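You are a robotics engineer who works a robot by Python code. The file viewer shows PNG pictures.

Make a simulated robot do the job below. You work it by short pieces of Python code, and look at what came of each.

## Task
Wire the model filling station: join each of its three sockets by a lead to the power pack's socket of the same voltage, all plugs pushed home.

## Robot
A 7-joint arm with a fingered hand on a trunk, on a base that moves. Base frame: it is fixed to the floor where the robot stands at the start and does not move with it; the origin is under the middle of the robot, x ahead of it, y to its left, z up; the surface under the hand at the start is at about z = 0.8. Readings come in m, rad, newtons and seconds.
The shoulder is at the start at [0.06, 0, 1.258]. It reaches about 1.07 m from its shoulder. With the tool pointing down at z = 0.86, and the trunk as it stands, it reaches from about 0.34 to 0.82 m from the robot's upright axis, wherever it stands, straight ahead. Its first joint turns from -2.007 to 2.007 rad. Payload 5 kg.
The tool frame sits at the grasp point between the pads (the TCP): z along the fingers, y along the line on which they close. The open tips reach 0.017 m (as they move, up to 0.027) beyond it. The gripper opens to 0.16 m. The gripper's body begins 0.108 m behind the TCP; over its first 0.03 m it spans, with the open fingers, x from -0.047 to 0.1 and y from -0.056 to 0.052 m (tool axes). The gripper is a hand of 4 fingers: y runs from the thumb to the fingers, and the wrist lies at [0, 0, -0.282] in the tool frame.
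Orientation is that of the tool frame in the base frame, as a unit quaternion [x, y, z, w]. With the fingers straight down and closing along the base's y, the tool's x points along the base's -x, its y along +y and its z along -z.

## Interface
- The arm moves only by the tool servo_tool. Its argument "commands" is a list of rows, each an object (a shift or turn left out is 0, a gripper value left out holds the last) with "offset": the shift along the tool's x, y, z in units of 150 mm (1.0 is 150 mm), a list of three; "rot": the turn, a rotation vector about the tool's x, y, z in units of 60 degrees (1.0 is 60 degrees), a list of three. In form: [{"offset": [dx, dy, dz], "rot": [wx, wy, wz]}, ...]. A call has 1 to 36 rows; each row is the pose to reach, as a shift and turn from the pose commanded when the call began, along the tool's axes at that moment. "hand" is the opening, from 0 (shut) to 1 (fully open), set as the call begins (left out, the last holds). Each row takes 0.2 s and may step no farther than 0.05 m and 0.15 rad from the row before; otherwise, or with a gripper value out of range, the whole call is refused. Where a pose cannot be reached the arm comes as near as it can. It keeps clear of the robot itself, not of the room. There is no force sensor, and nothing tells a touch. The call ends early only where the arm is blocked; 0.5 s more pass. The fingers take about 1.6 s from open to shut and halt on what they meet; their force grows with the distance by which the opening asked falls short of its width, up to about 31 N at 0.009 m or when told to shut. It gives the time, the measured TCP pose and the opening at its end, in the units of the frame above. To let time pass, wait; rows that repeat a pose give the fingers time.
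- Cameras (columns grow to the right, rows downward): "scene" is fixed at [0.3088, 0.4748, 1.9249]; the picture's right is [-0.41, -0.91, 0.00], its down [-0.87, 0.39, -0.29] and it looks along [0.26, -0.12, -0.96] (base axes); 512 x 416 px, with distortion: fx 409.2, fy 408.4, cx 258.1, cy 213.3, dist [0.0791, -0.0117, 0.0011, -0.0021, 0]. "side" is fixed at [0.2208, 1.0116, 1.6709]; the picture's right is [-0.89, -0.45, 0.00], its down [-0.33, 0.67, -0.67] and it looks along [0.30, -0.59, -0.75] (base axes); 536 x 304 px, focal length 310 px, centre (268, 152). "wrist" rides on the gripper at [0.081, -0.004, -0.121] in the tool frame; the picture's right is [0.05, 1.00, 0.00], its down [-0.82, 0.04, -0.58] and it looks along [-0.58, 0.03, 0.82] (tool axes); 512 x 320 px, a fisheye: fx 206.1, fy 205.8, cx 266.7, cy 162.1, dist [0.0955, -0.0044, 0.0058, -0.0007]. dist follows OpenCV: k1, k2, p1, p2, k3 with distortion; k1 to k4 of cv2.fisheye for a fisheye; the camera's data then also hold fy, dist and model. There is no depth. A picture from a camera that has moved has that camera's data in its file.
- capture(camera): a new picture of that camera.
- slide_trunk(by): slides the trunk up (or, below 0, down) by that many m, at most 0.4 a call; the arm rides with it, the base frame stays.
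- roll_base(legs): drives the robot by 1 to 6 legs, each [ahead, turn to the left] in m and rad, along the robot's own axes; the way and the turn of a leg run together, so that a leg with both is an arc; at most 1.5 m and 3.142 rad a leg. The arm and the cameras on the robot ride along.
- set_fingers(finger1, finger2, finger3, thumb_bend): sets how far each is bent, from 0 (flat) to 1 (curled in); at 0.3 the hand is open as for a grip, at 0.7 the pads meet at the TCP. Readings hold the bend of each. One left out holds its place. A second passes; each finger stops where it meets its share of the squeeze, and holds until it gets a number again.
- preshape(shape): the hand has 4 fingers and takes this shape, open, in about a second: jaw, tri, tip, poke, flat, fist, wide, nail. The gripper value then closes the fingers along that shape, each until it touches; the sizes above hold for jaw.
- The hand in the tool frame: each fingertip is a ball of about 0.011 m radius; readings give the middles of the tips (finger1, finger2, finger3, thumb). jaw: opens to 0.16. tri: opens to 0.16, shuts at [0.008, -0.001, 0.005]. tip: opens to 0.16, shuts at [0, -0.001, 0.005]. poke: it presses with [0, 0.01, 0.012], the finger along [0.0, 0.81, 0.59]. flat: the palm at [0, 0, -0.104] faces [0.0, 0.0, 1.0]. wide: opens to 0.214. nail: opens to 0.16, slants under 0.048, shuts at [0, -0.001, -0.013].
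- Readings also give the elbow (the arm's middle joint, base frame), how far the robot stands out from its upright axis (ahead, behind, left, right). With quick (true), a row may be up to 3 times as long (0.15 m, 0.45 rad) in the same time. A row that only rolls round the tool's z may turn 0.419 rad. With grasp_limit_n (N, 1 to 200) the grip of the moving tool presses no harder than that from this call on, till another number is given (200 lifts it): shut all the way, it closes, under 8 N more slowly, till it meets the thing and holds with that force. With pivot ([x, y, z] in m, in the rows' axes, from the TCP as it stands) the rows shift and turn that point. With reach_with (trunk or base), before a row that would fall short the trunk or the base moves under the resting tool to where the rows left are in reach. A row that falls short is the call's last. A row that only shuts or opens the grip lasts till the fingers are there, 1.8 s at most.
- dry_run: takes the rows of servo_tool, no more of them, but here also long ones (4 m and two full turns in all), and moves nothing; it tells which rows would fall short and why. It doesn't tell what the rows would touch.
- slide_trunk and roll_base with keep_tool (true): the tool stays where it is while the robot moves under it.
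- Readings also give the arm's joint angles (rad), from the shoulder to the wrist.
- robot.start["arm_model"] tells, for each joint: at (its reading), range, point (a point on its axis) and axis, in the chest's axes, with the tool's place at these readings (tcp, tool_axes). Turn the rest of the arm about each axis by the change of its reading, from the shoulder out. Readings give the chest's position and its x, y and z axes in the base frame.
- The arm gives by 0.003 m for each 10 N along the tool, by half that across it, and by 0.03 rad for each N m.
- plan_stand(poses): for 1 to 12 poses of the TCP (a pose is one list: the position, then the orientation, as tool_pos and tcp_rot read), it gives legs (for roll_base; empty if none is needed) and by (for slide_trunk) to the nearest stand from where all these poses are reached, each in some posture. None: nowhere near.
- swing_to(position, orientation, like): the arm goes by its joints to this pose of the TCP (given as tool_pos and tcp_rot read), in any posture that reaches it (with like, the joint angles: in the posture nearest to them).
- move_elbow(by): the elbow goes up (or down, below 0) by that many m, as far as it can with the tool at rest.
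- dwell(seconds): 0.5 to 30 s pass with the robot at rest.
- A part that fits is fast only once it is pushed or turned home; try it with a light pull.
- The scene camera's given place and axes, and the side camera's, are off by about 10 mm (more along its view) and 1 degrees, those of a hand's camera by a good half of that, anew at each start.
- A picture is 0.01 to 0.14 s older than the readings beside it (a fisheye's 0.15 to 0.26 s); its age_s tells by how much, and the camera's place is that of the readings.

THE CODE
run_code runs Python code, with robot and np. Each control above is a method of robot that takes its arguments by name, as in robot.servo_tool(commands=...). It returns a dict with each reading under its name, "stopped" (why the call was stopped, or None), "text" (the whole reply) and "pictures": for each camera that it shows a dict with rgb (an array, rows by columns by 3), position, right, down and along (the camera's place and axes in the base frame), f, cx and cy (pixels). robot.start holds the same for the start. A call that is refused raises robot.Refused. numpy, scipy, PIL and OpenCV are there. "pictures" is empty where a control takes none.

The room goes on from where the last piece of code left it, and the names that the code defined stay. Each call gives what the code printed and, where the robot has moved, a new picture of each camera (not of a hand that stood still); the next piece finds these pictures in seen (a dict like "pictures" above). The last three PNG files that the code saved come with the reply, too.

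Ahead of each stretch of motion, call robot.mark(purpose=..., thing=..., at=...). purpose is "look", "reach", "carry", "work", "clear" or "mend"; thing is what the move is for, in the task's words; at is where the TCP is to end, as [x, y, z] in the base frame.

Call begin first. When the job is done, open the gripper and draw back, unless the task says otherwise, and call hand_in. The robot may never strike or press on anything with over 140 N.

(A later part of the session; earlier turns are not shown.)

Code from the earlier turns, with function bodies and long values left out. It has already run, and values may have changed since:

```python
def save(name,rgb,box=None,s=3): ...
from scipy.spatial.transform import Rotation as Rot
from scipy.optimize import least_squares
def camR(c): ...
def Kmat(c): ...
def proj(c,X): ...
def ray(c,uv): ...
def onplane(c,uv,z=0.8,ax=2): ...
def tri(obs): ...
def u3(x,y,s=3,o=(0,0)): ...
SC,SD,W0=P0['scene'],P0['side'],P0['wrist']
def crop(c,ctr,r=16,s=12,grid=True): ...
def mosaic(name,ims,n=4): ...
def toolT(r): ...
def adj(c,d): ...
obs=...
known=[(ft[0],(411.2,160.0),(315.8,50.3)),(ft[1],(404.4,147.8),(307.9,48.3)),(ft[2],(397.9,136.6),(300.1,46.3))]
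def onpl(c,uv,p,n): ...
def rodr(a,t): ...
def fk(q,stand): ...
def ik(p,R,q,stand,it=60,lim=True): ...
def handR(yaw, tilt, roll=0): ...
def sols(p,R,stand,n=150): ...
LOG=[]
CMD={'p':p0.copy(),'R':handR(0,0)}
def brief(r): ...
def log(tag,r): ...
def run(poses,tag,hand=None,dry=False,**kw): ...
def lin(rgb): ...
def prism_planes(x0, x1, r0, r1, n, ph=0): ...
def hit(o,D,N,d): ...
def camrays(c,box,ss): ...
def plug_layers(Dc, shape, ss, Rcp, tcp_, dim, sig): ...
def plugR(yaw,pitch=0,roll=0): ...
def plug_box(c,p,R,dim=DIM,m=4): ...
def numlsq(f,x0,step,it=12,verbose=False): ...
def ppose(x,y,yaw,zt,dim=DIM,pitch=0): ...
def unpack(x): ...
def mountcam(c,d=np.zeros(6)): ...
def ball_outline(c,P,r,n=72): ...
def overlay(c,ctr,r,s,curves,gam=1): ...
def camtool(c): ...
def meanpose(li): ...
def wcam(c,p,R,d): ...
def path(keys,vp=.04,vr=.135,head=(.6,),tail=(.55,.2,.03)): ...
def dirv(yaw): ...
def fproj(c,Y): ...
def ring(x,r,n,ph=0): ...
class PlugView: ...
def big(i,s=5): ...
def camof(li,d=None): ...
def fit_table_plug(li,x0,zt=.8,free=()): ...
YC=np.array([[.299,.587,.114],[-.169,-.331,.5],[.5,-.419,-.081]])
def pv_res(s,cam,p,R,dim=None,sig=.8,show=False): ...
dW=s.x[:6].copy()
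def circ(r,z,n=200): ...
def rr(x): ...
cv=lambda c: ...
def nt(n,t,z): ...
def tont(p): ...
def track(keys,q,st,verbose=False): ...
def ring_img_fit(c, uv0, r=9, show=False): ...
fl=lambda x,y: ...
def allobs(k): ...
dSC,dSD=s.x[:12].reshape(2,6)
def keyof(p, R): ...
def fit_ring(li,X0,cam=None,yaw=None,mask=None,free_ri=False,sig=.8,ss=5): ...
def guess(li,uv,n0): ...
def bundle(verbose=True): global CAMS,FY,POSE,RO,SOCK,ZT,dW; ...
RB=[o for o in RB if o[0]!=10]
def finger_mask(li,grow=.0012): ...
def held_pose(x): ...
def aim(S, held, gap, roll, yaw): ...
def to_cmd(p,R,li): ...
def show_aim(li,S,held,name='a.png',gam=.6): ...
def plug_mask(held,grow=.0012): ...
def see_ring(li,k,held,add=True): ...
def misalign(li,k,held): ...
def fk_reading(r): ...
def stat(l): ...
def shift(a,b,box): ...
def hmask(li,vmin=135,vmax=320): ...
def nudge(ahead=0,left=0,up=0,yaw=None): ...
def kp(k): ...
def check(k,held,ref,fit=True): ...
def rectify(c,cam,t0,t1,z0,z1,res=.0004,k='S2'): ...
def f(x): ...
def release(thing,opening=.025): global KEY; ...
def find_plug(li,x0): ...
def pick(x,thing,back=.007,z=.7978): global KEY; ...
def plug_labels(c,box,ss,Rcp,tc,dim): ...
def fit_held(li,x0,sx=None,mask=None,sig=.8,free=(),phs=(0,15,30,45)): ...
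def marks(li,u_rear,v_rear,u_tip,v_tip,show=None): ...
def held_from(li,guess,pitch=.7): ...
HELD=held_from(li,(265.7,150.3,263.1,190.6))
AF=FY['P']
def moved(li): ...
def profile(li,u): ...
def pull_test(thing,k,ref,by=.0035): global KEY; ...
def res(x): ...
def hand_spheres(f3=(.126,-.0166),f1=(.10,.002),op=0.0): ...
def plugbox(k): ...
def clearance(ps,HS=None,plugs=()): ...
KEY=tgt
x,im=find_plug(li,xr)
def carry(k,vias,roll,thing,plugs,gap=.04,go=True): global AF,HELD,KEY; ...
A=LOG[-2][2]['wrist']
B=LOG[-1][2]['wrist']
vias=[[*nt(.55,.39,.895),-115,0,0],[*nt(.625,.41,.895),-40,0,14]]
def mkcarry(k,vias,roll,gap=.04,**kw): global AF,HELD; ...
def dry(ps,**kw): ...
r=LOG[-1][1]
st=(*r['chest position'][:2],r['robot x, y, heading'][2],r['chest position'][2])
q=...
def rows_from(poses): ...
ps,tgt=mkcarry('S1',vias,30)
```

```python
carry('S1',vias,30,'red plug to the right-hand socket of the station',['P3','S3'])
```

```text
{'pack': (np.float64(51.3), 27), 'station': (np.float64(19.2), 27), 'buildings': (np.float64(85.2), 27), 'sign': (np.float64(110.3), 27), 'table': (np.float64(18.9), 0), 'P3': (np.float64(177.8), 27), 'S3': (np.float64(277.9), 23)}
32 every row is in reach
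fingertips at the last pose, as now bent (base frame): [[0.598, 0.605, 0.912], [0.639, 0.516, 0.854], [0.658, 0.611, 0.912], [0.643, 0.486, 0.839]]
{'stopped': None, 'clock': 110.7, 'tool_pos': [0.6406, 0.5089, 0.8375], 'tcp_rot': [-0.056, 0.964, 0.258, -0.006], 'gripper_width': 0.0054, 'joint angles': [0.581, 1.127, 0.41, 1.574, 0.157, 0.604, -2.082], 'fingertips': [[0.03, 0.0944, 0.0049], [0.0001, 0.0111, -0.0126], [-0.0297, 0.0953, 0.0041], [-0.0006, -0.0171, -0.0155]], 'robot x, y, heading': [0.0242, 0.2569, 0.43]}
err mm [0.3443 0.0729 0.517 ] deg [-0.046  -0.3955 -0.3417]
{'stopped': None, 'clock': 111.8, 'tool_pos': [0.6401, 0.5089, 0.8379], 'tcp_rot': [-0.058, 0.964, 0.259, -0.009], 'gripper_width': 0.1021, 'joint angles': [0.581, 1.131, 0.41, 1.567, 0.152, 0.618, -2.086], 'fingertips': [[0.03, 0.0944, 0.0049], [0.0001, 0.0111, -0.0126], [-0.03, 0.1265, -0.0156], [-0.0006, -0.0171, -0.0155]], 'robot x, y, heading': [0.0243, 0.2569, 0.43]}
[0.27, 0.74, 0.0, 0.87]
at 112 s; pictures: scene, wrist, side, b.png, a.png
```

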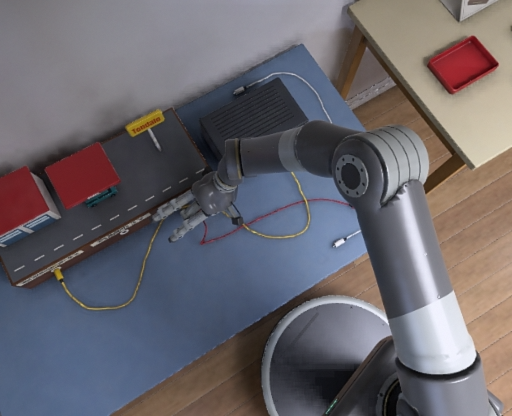

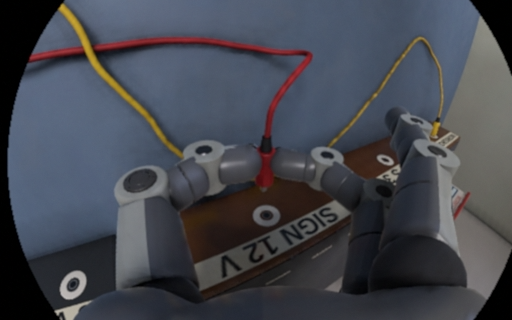

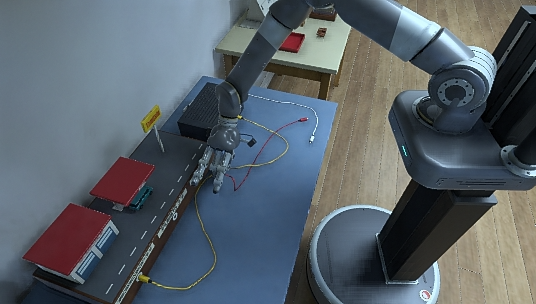

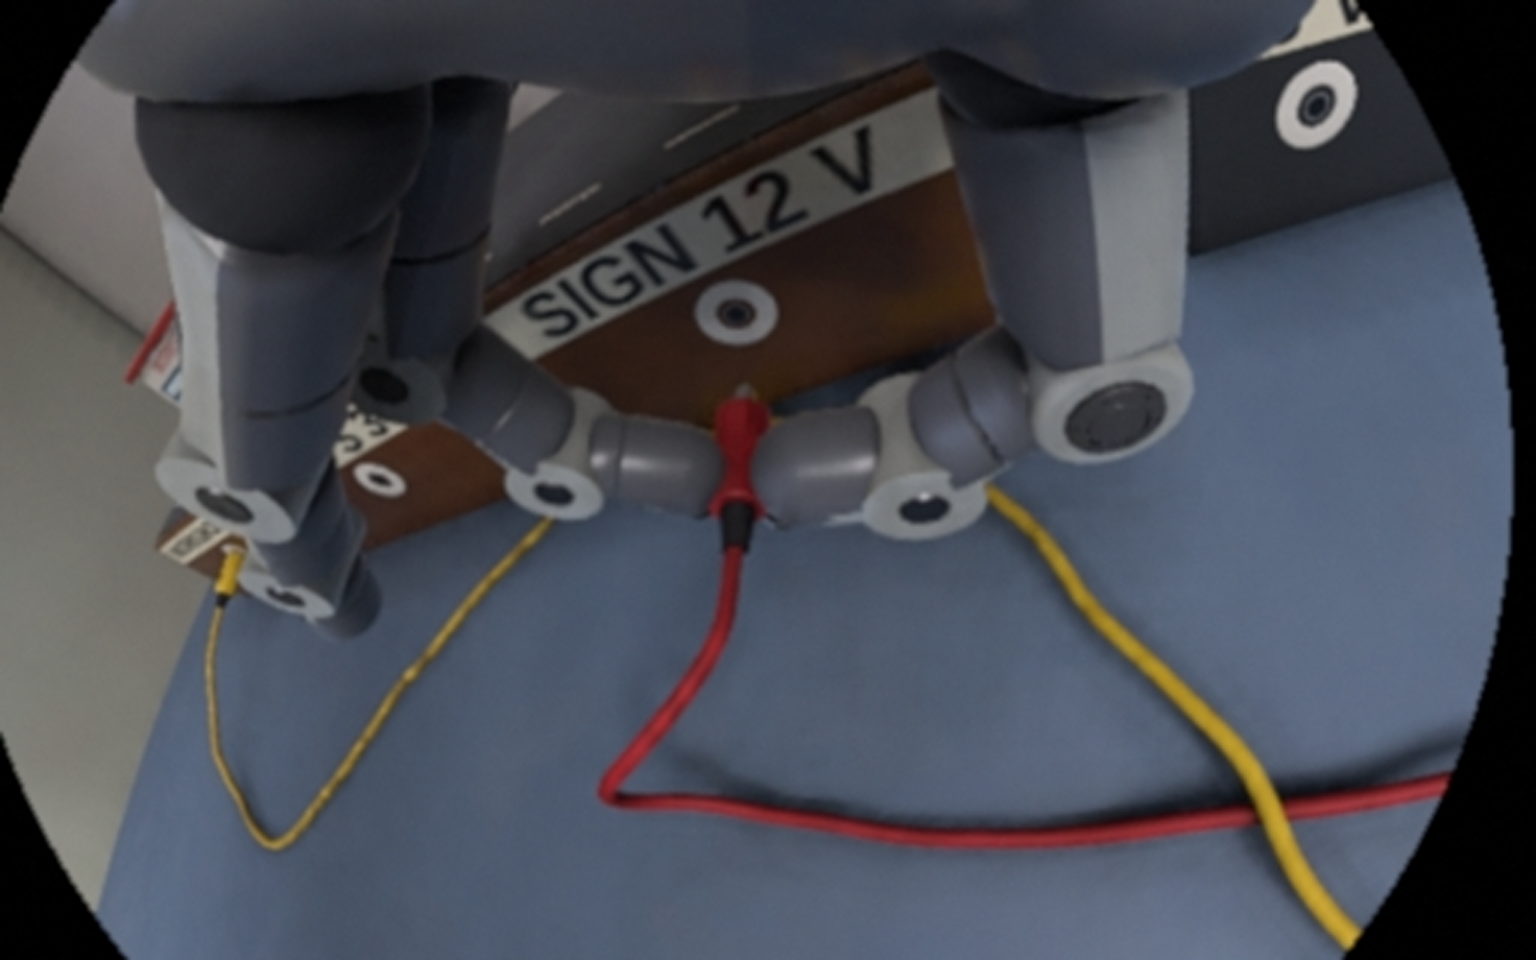

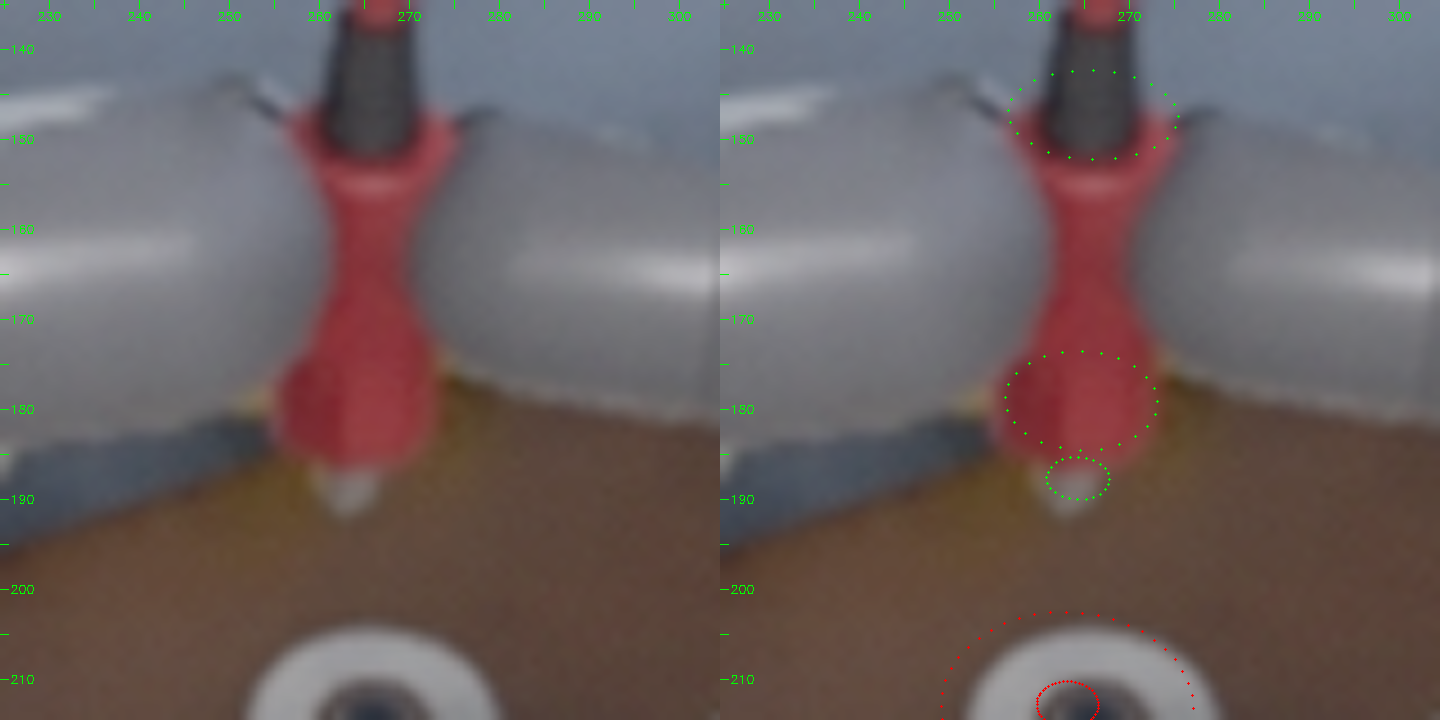

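```python
A=LOG[-1][2]['wrist']
r=run([kp(KEY)]*2,'firm',hand=0,grasp_limit_n=31); print(r['bend'])
B=LOG[-1][2]['wrist']
for nm,bx in[('rear',(256,136,278,158)),('thumb',(190,140,215,160)),('finger',(315,146,345,170))]: print(nm,shift(A,B,bx))
mosaic('a.png',[overlay(A,(265,165),40,9,[],.6),overlay(B,(265,165),40,9,[],.6)],2)
```

```text
{'stopped': None, 'clock': 112.6, 'tool_pos': [0.6403, 0.5089, 0.8379], 'tcp_rot': [-0.058, 0.964, 0.259, -0.009], 'gripper_width': 0.0045, 'joint angles': [0.581, 1.131, 0.41, 1.567, 0.152, 0.618, -2.086], 'fingertips': [[0.0297, 0.1099, -0.003], [-0.0003, 0.0121, -0.0123], [-0.0301, 0.113, -0.0053], [-0.0007, -0.0159, -0.0145]], 'robot x, y, heading': [0.0242, 0.2569, 0.43]}
err mm [0.0443 0.0729 0.917 ] deg [ 0.0468 -0.1165 -0.0328]
[0.13, 0.74, 0.12, 0.86]
rear [ 0.56 -0.65]
thumb [ 0.91 -0.14]
finger [ 0.37 -0.06]
at 113 s; pictures: scene, wrist, side, a.png
```

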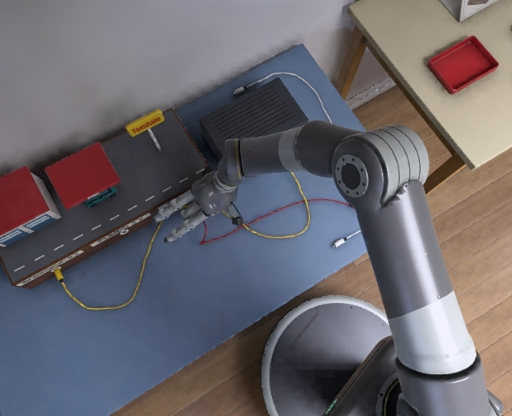

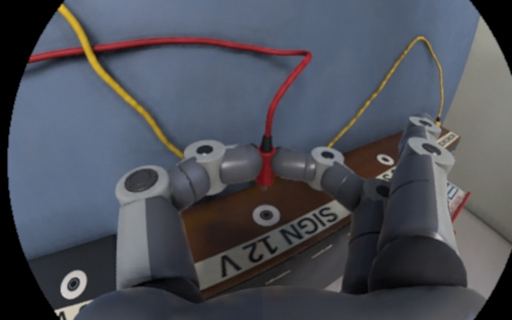

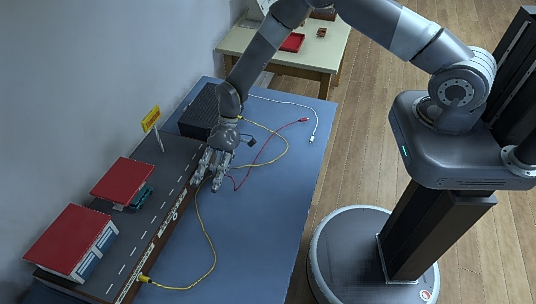

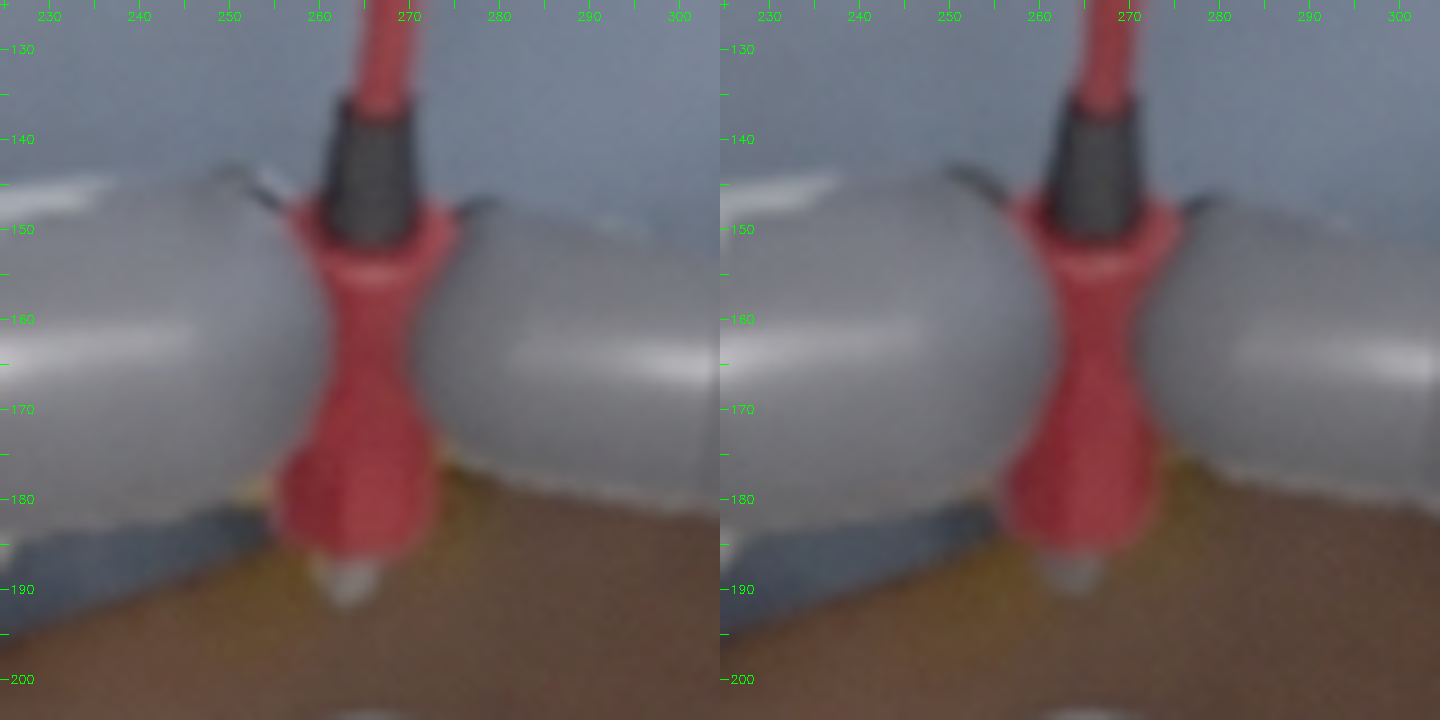

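```python
r=robot.dwell(seconds=.5); print(r['gripper_width'],r['fingertips'])
r=robot.set_fingers(finger3=0.0); brief(r); P=log('before S1 f3 b',r); li=len(LOG)-1; C=P['wrist']
for nm,bx in[('rear',(256,136,278,158)),('thumb',(190,140,215,160)),('finger',(315,146,345,170))]: print(nm,shift(B,C,bx))
HELD=held_from(li,(266.3,151.8,263.7,190.8))
o=see_ring(li,'S1',HELD)
o=fit_ring(li,SOCK['P1'],yaw=FY['P']); print(o['uv'],tont(o['X']),tont(o['Xs']),o['rms']); RB.append((li,'P1',o))
s=bundle(); show_aim(li,SOCK['S1'],HELD)
```

```text
0.0045 [[0.0291, 0.1048, 0.0006], [-0.0003, 0.0121, -0.0123], [-0.0301, 0.1035, 0.0005], [-0.0007, -0.0159, -0.0145]]
{'stopped': None, 'clock': 114.0, 'tool_pos': [0.6403, 0.5089, 0.8379], 'tcp_rot': [-0.058, 0.964, 0.26, -0.009], 'gripper_width': 0.1121, 'joint angles': [0.581, 1.131, 0.41, 1.567, 0.152, 0.618, -2.086], 'fingertips': [[0.0299, 0.1067, -0.0002], [-0.0003, 0.0121, -0.0123], [-0.0299, 0.1259, -0.0158], [-0.0007, -0.0159, -0.0145]], 'robot x, y, heading': [0.0242, 0.2569, 0.43]}
rear [ 0.31 -0.04]
thumb [0.36 0.02]
finger [ 0.2  -0.01]
marks [266.48 143.79 152.79 264.63 190.57  10.8    5.02] len 35.75 held [-0.0218 -0.0007 -0.0033  0.0016  0.7   ]
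S1 [265.8969 214.5851] [0.7629 0.4174 0.8416] 0.011979359916768158 [0.7675 0.4194 0.8384] 1.9
[ 73.0375 283.6884] [0.7669 0.2478 0.8381] [0.7659 0.2485 0.8388] 4.086040744970234
cost 25.140393427112013 183 max 4.173213665766726
[ 0.0002  0.0038  0.0009  0.0059 -0.0041  0.008   0.7986  0.0123  0.0404  0.0399  0.7656  7.5252 -0.0007  0.1904  0.7664  7.811   0.0004  0.0595]
[0.0005 0.0007 0.0007 0.0032 0.0025 0.0023 0.0012 0.     0.0009 0.001  0.0007 0.1067 0.0006 0.0003 0.0007 0.1952 0.0006 0.0002]
S1 [0.7033 0.5164 0.839 ] [0.7654 0.4188 0.839 ]
S2 [0.6783 0.7052 0.839 ] [0.7656 0.6093 0.839 ]
S3 [0.6534 0.894  0.839 ] [0.7659 0.7997 0.839 ]
P1 [0.7263 0.3487 0.8385] [0.766  0.2496 0.8385]
P2 [0.7344 0.2898 0.8385] [0.7663 0.1901 0.8385]
P3 [0.7425 0.2308 0.8385] [0.7665 0.1306 0.8385]
P4 [0.7506 0.1719 0.8385] [0.7667 0.0711 0.8385]
at 114 s; pictures: scene, wrist, side, a.png
```

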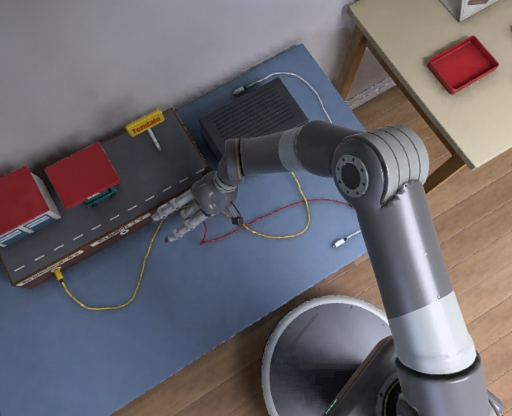

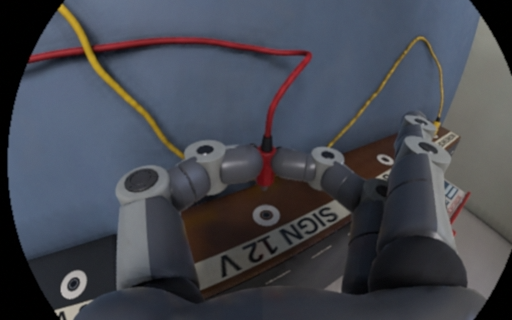

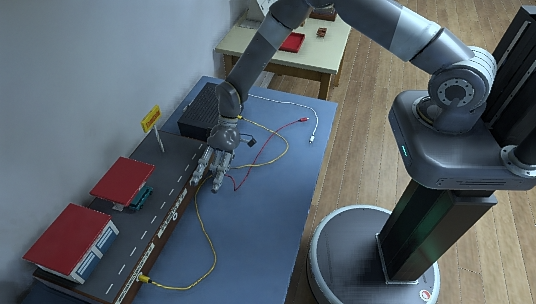

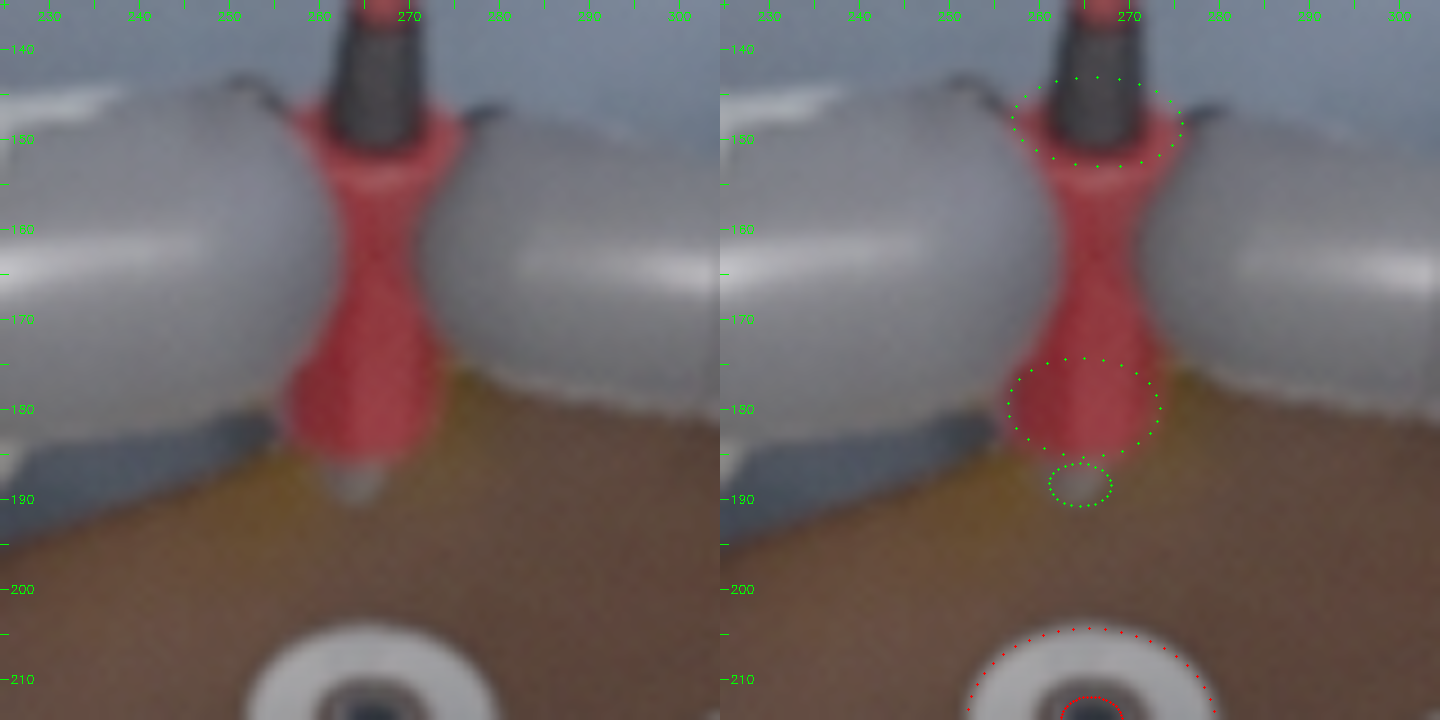

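```python
def held_px(u_boot,v_boot,u_tip,v_end,pitch=.5):
    Wm=mountcam(W0,dW); z0=-.0033
    T=onplane(Wm,[(u_tip,v_end)],z0-.0022)[0]; b=onplane(Wm,[(u_boot,v_boot)],z0)[0]; t=onplane(Wm,[(u_tip,v_end-2.8)],z0)[0]
    k=(t[1]-b[1])/(t[0]-b[0]); xf=T[0]+.0091; H=np.array([xf,t[1]+k*(xf-t[0]),z0,np.degrees(np.arctan(k)),pitch]); print('held',H); return H
g_=lin(C['rgb']); print((g_[187:189,257:272,2]-g_[187:189,257:272,0]).mean(0).round())
for l,a_,k,l2 in((20,(267.35,131.1,266.05,182.43),'S3',24),(35,(265.5,142,263.06,190.31),'P3',36)):
    misalign(l2,k,held_px(*a_))
HELD=held_px(266.48,143.8,264.0,190.6,0.); AF=FY['S']; print(POSE[li][0]-CMD['p'])
tgt=to_cmd(*aim(SOCK['S1'],HELD,.0135,30,AF),li); print(np.array(tgt))
r=run(path([KEY,tgt],vp=.012,head=(),tail=(.5,.15,.02)),'at S1'); KEY=tgt; ref=li
check('S1',HELD,ref)
```

```text
[-42. -40. -38. -31. -23. -19. -18. -18. -18. -20. -26. -31. -34. -35. -34.]
held [-0.0136 -0.0001 -0.0033 -1.1038  0.5   ]
front face rel. socket (ahead,left,up) mm [-9.1871 -0.0607 -0.0485] pin tip [-0.1879 -0.1627  0.0146] axis deg [-0.6489  0.4014]
held [-0.0217 -0.0018 -0.0033  0.4911  0.5   ]
front face rel. socket (ahead,left,up) mm [-10.1398   0.3556  -0.6776] pin tip [-1.1414  0.3069 -0.5153] axis deg [-0.31    1.0335]
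held [-0.022  -0.0011 -0.0033  0.4554  0.    ]
[-0.0003 -0.0005 -0.0008]
[ 0.6681  0.5147  0.8375  7.9516  0.0978 29.8708]
{'stopped': None, 'clock': 115.2, 'tool_pos': [0.669, 0.5144, 0.8376], 'tcp_rot': [-0.065, 0.964, 0.258, -0.015], 'gripper_width': 0.1122, 'joint angles': [0.539, 1.173, 0.384, 1.433, 0.105, 0.724, -2.08], 'fingertips': [[0.0299, 0.1067, -0.0002], [-0.0003, 0.0121, -0.0123], [-0.0299, 0.1259, -0.0158], [-0.0007, -0.0159, -0.0145]], 'robot x, y, heading': [0.0242, 0.2569, 0.43]}
err mm [ 0.9276 -0.3376  0.1223] deg [ 0.1015 -0.1676 -0.2585]
S1 [265.3251 193.1537] [0.7654 0.4192 0.8407] 0.01204960293943204 [0.7675 0.4204 0.8389] 2.0
front face rel. socket (ahead,left,up) mm [-14.1721  -1.1706  -0.3254] pin tip [-5.1723 -1.2302 -0.3201] axis deg [-0.3791  0.0339]
rear [-0.04 -0.02]
thumb [-0.02  0.02]
finger [-0.   0.1]
48 115.2 tcp [0.669, 0.5144, 0.8376] fk [0.6678 0.5137 0.837 ] cmd [0.6681 0.5147 0.8375] chest [0.0221, 0.257, 1.2572] [0.0002, 0.0, 1.0] [0.539, 1.173, 0.384, 1.433, 0.105, 0.724, -2.08]
at 115 s; pictures: scene, wrist, side, a.png
```

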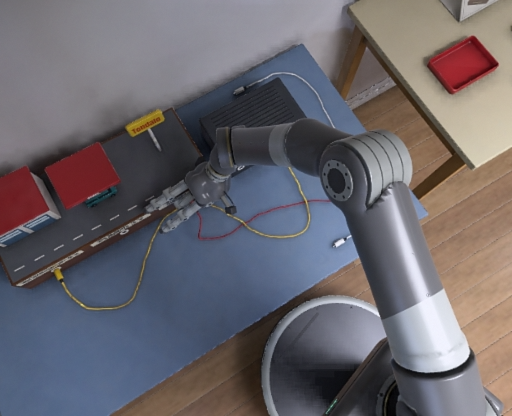

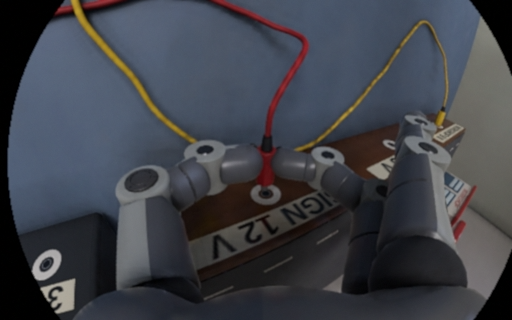

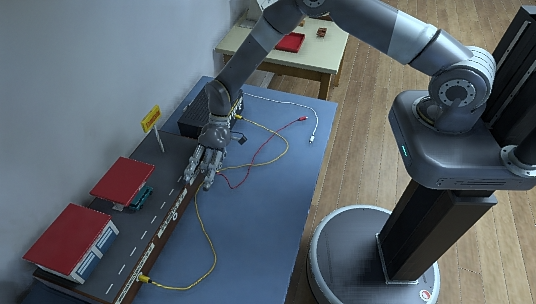

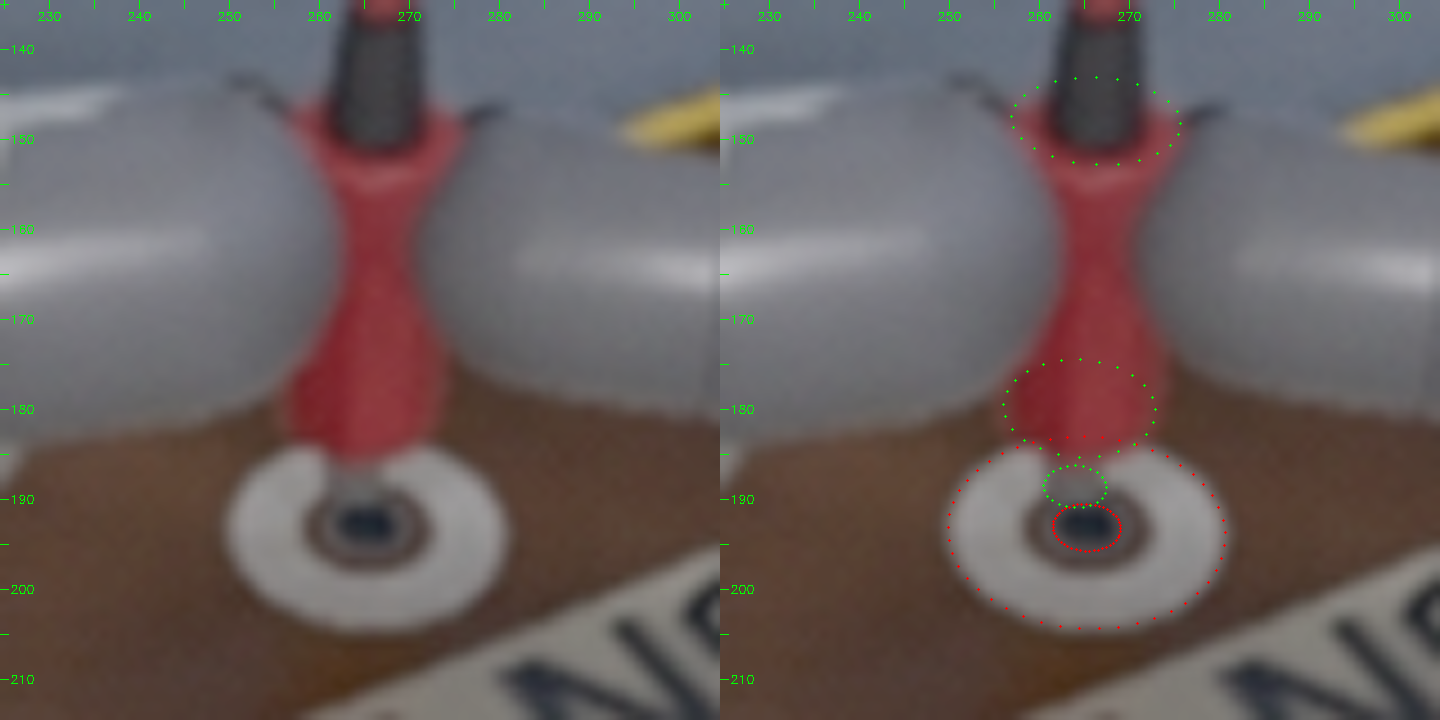

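```python
def push(k,left,up,travel,thing,ref,free=.002):
    global KEY
    tgt=nudge(travel,left,up)
    ps=[kp(nudge(free*.4,left*.8,up*.8)),kp(nudge(free,left,up))]+path([nudge(free,left,up),tgt],vp=.0025,head=(),tail=(.5,.1,.02))
    robot.mark(purpose='work',thing=thing,at=[float(v) for v in nudge(travel-.006,left,up)[:3]])
    r=run(ps,'in '+k); KEY=tgt
    check(k,HELD,ref,fit=False); moved(len(LOG)-1)
def profile(li,u):
    g=lin(LOG[li][2]['wrist']['rgb'])@YC.T
    for nm,j in(('Y ',0),('Cb',1),('Cr',2)): print(li,nm,g[178:198,u-1:u+2,j].mean(1).round().astype(int))
push('S1',.0013,.0003,.0185,'red plug into the SIGN 12 V socket',ref); profile(len(LOG)-1,264)
```

```text
{'stopped': None, 'clock': 117.5, 'tool_pos': [0.683, 0.5173, 0.8372], 'tcp_rot': [-0.067, 0.963, 0.259, -0.018], 'gripper_width': 0.1121, 'joint angles': [0.517, 1.201, 0.374, 1.356, 0.079, 0.782, -2.08], 'fingertips': [[0.0299, 0.1067, -0.0002], [-0.0003, 0.0121, -0.0123], [-0.0299, 0.1259, -0.0158], [-0.0007, -0.0159, -0.0145]], 'robot x, y, heading': [0.0242, 0.2569, 0.43]}
err mm [-3.2428 -1.1492 -0.5777] deg [0.2225 0.1144 0.0565]
rear [-0.21 -0.49]
thumb [0.03 0.08]
finger [-0.14 -0.03]
49 117.5 tcp [0.683, 0.5173, 0.8372] fk [0.6824 0.518  0.8378] cmd [0.6862 0.5184 0.8378] chest [0.0215, 0.2566, 1.2576] [-0.0007, -0.0002, 1.0] [0.517, 1.201, 0.374, 1.356, 0.079, 0.782, -2.08]
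pack [-3.2  -3.74] pack back [-0.1   0.06] station [-0.06  0.  ] [-0.08  0.01]
49 Y  [39 40 42 42 42 40 43 55 70 78 82 86 77 43 19 21 22 23 24 37]
49 Cb [-10 -11 -11 -11 -11 -10  -8  -6  -4  -3  -3  -3  -3  -5  -7  -9 -10 -10  -9  -8]
49 Cr [34 35 35 35 35 33 27 18 10  6  5  5  6  7 10 11 12 12 11 10]
at 118 s; pictures: scene, wrist, side, a.png
```

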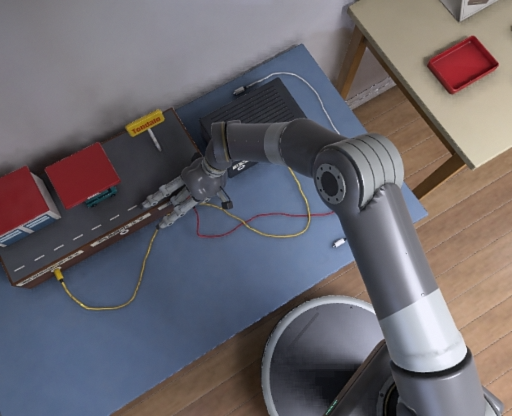

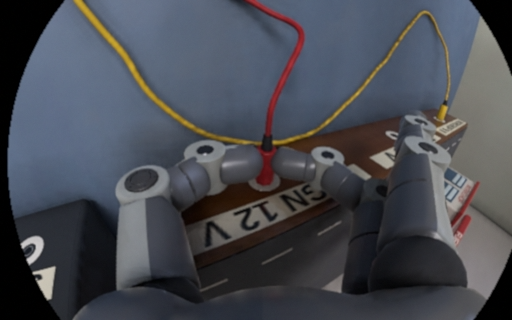

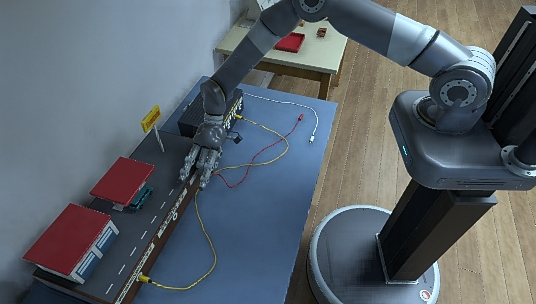

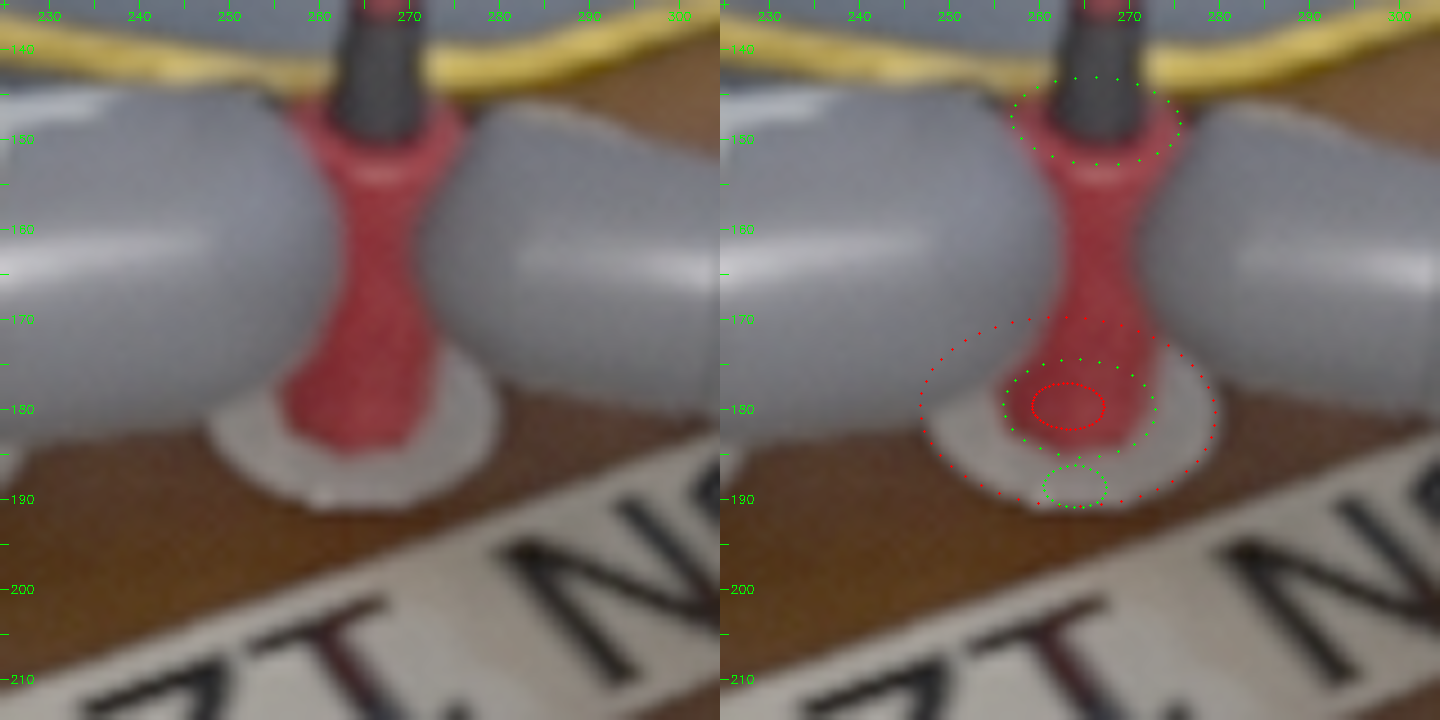

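```python
tgt=nudge(.0025); prev=len(LOG)-1
r=run([kp(nudge(.0015)),kp(nudge(.0024)),kp(tgt)],'in S1 b'); KEY=tgt
check('S1',HELD,ref,fit=False); profile(len(LOG)-1,264); print('letters',shift(LOG[prev][2]['wrist'],LOG[-1][2]['wrist'],(240,198,310,230)))
```

```text
{'stopped': None, 'clock': 118.2, 'tool_pos': [0.6832, 0.5173, 0.837], 'tcp_rot': [-0.067, 0.963, 0.259, -0.018], 'gripper_width': 0.1121, 'joint angles': [0.517, 1.203, 0.374, 1.353, 0.077, 0.784, -2.08], 'fingertips': [[0.0299, 0.1067, -0.0002], [-0.0003, 0.0121, -0.0123], [-0.0299, 0.1259, -0.0158], [-0.0007, -0.0159, -0.0145]], 'robot x, y, heading': [0.0242, 0.2569, 0.43]}
err mm [-5.5213 -1.4766 -0.7777] deg [0.2225 0.1144 0.0565]
rear [-0.3  -0.91]
thumb [0.08 0.07]
finger [-0.05  0.01]
50 118.2 tcp [0.6832, 0.5173, 0.837] fk [0.6826 0.5178 0.8376] cmd [0.6887 0.5188 0.8378] chest [0.0212, 0.2566, 1.2577] [-0.001, -0.0003, 1.0] [0.517, 1.203, 0.374, 1.353, 0.077, 0.784, -2.08]
50 Y  [34 35 37 37 37 36 40 55 67 72 76 80 70 39 18 19 20 20 21 35]
50 Cb [ -9  -9 -10 -10 -10  -9  -7  -6  -4  -3  -3  -3  -4  -5  -6  -8  -8  -8  -8  -7]
50 Cr [32 32 32 32 32 29 23 15  9  5  4  4  5  7  9 10 11 11 10  9]
letters [ 0.22 -0.16]
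at 118 s; pictures: scene, wrist, side, a.png
```

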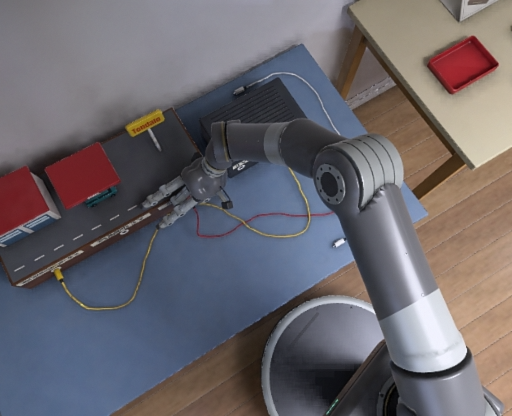

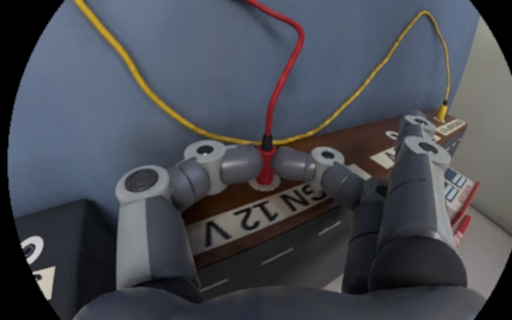

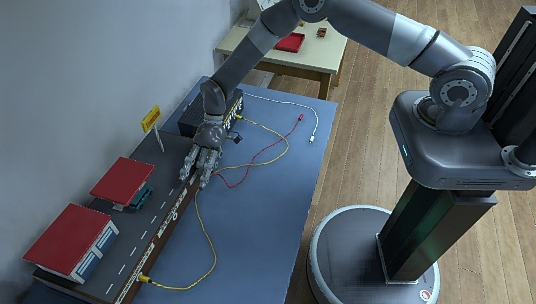

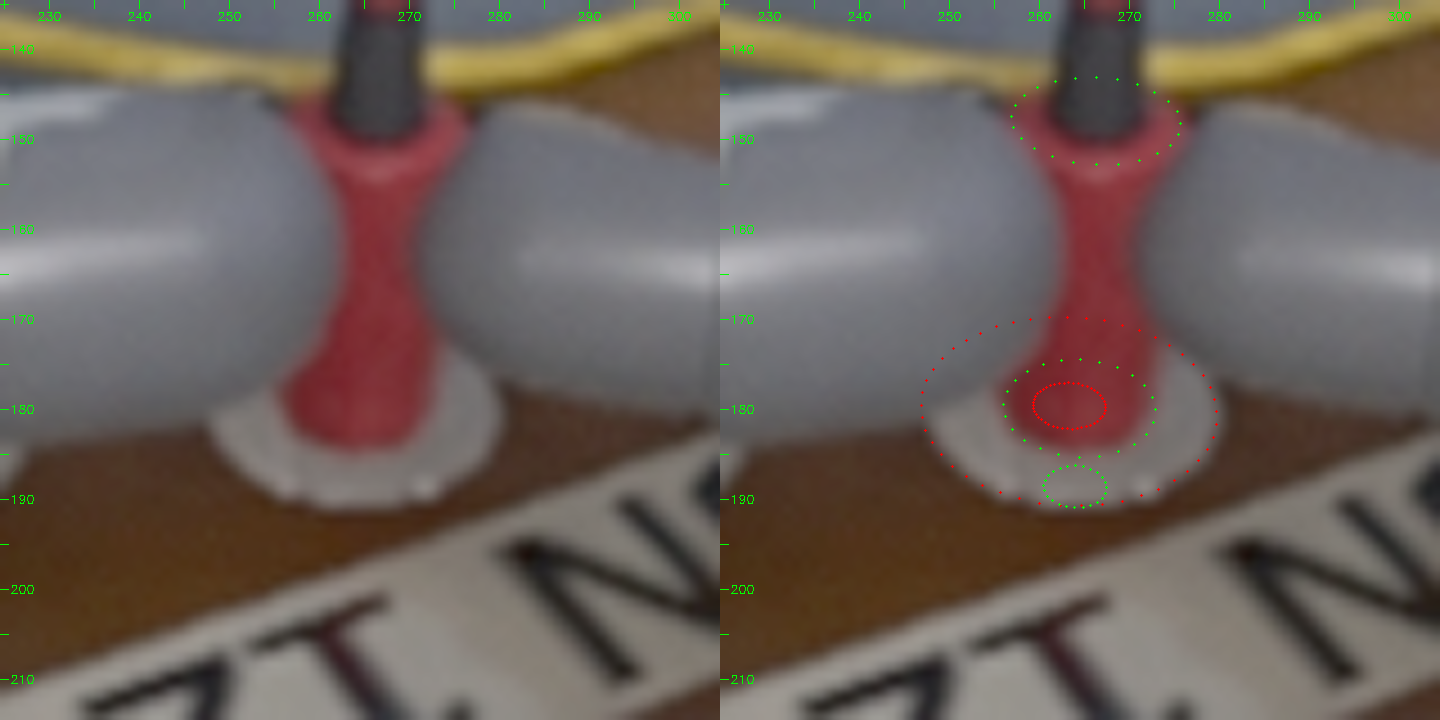

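```python
pull_test('the red plug in the station','S1',ref); profile(len(LOG)-1,264)
KPD=[([.4747,-.0396,.8047],obs['yR'][1]),([.4865,.0825,.8047],obs['rR'][1]),([.425,.180,.8047],obs['wN'][1]),([.4346,.6853,.8047],obs['yL'][1]),([.4458,.4518,.8047],obs['rL'][1])]
KPD+=[(SOCK[k],obs[k][1]) for k in('S1','S2','S3')]+[(P,b) for P,a,b in known]
def res(x):
    c=adj(SD,x); return np.r_[np.concatenate([proj(c,P)[0]-uv for P,uv in KPD])*2,x/np.array([.007,.007,.012,.012,.012,.012])]
s2=least_squares(res,dSD,x_scale=1e-3,loss='soft_l1'); print(s2.x,(s2.fun[:-6]/2).round(1)); dSD=s2.x; SDa=adj(SD,dSD)
mosaic('b.png',[overlay(LOG[-1][2]['side'],(300,122),26,16,[],.8)],1)
```

```text
{'stopped': None, 'clock': 119.6, 'tool_pos': [0.6812, 0.5176, 0.838], 'tcp_rot': [-0.068, 0.964, 0.258, -0.014], 'gripper_width': 0.1121, 'joint angles': [0.524, 1.192, 0.379, 1.374, 0.082, 0.766, -2.08], 'fingertips': [[0.0299, 0.1067, -0.0002], [-0.0003, 0.0121, -0.0123], [-0.0299, 0.1259, -0.0158], [-0.0007, -0.0159, -0.0145]], 'robot x, y, heading': [0.0244, 0.257, 0.428]}
err mm [2.3599 0.1287 0.2223] deg [ 0.115  -0.3664  0.0433]
rear [-0.32 -0.1 ]
thumb [0.11 0.06]
finger [-0.17  0.02]
51 119.6 tcp [0.6812, 0.5176, 0.838] fk [0.6823 0.5164 0.8379] cmd [0.6788 0.5175 0.8378] chest [0.0237, 0.2566, 1.257] [0.0009, 0.0002, 1.0] [0.524, 1.192, 0.379, 1.374, 0.082, 0.766, -2.08]
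letters [-0.19  0.41]
51 Y  [39 40 41 42 42 42 41 52 70 80 85 89 82 52 27 23 23 23 22 32]
51 Cb [-11 -11 -11 -10 -10 -10  -9  -7  -5  -4  -3  -3  -4  -5  -7  -9 -10 -10  -9  -8]
51 Cr [36 36 36 36 36 34 29 20 12  7  5  4  5  7 10 11 12 12 12 10]
[ 0.001  -0.0013 -0.0095 -0.0031  0.0143  0.0078] [-0.3  0.3  0.5  0.4 -0.1  0.8 -0.  -1.6 -0.9  0.   0.1  1.4  0.1 -0.   0.   0.1  0.1 -0.3  0.  -0.3  0.1 -0.5]
at 120 s; pictures: scene, wrist, side, a.png, b.png
```

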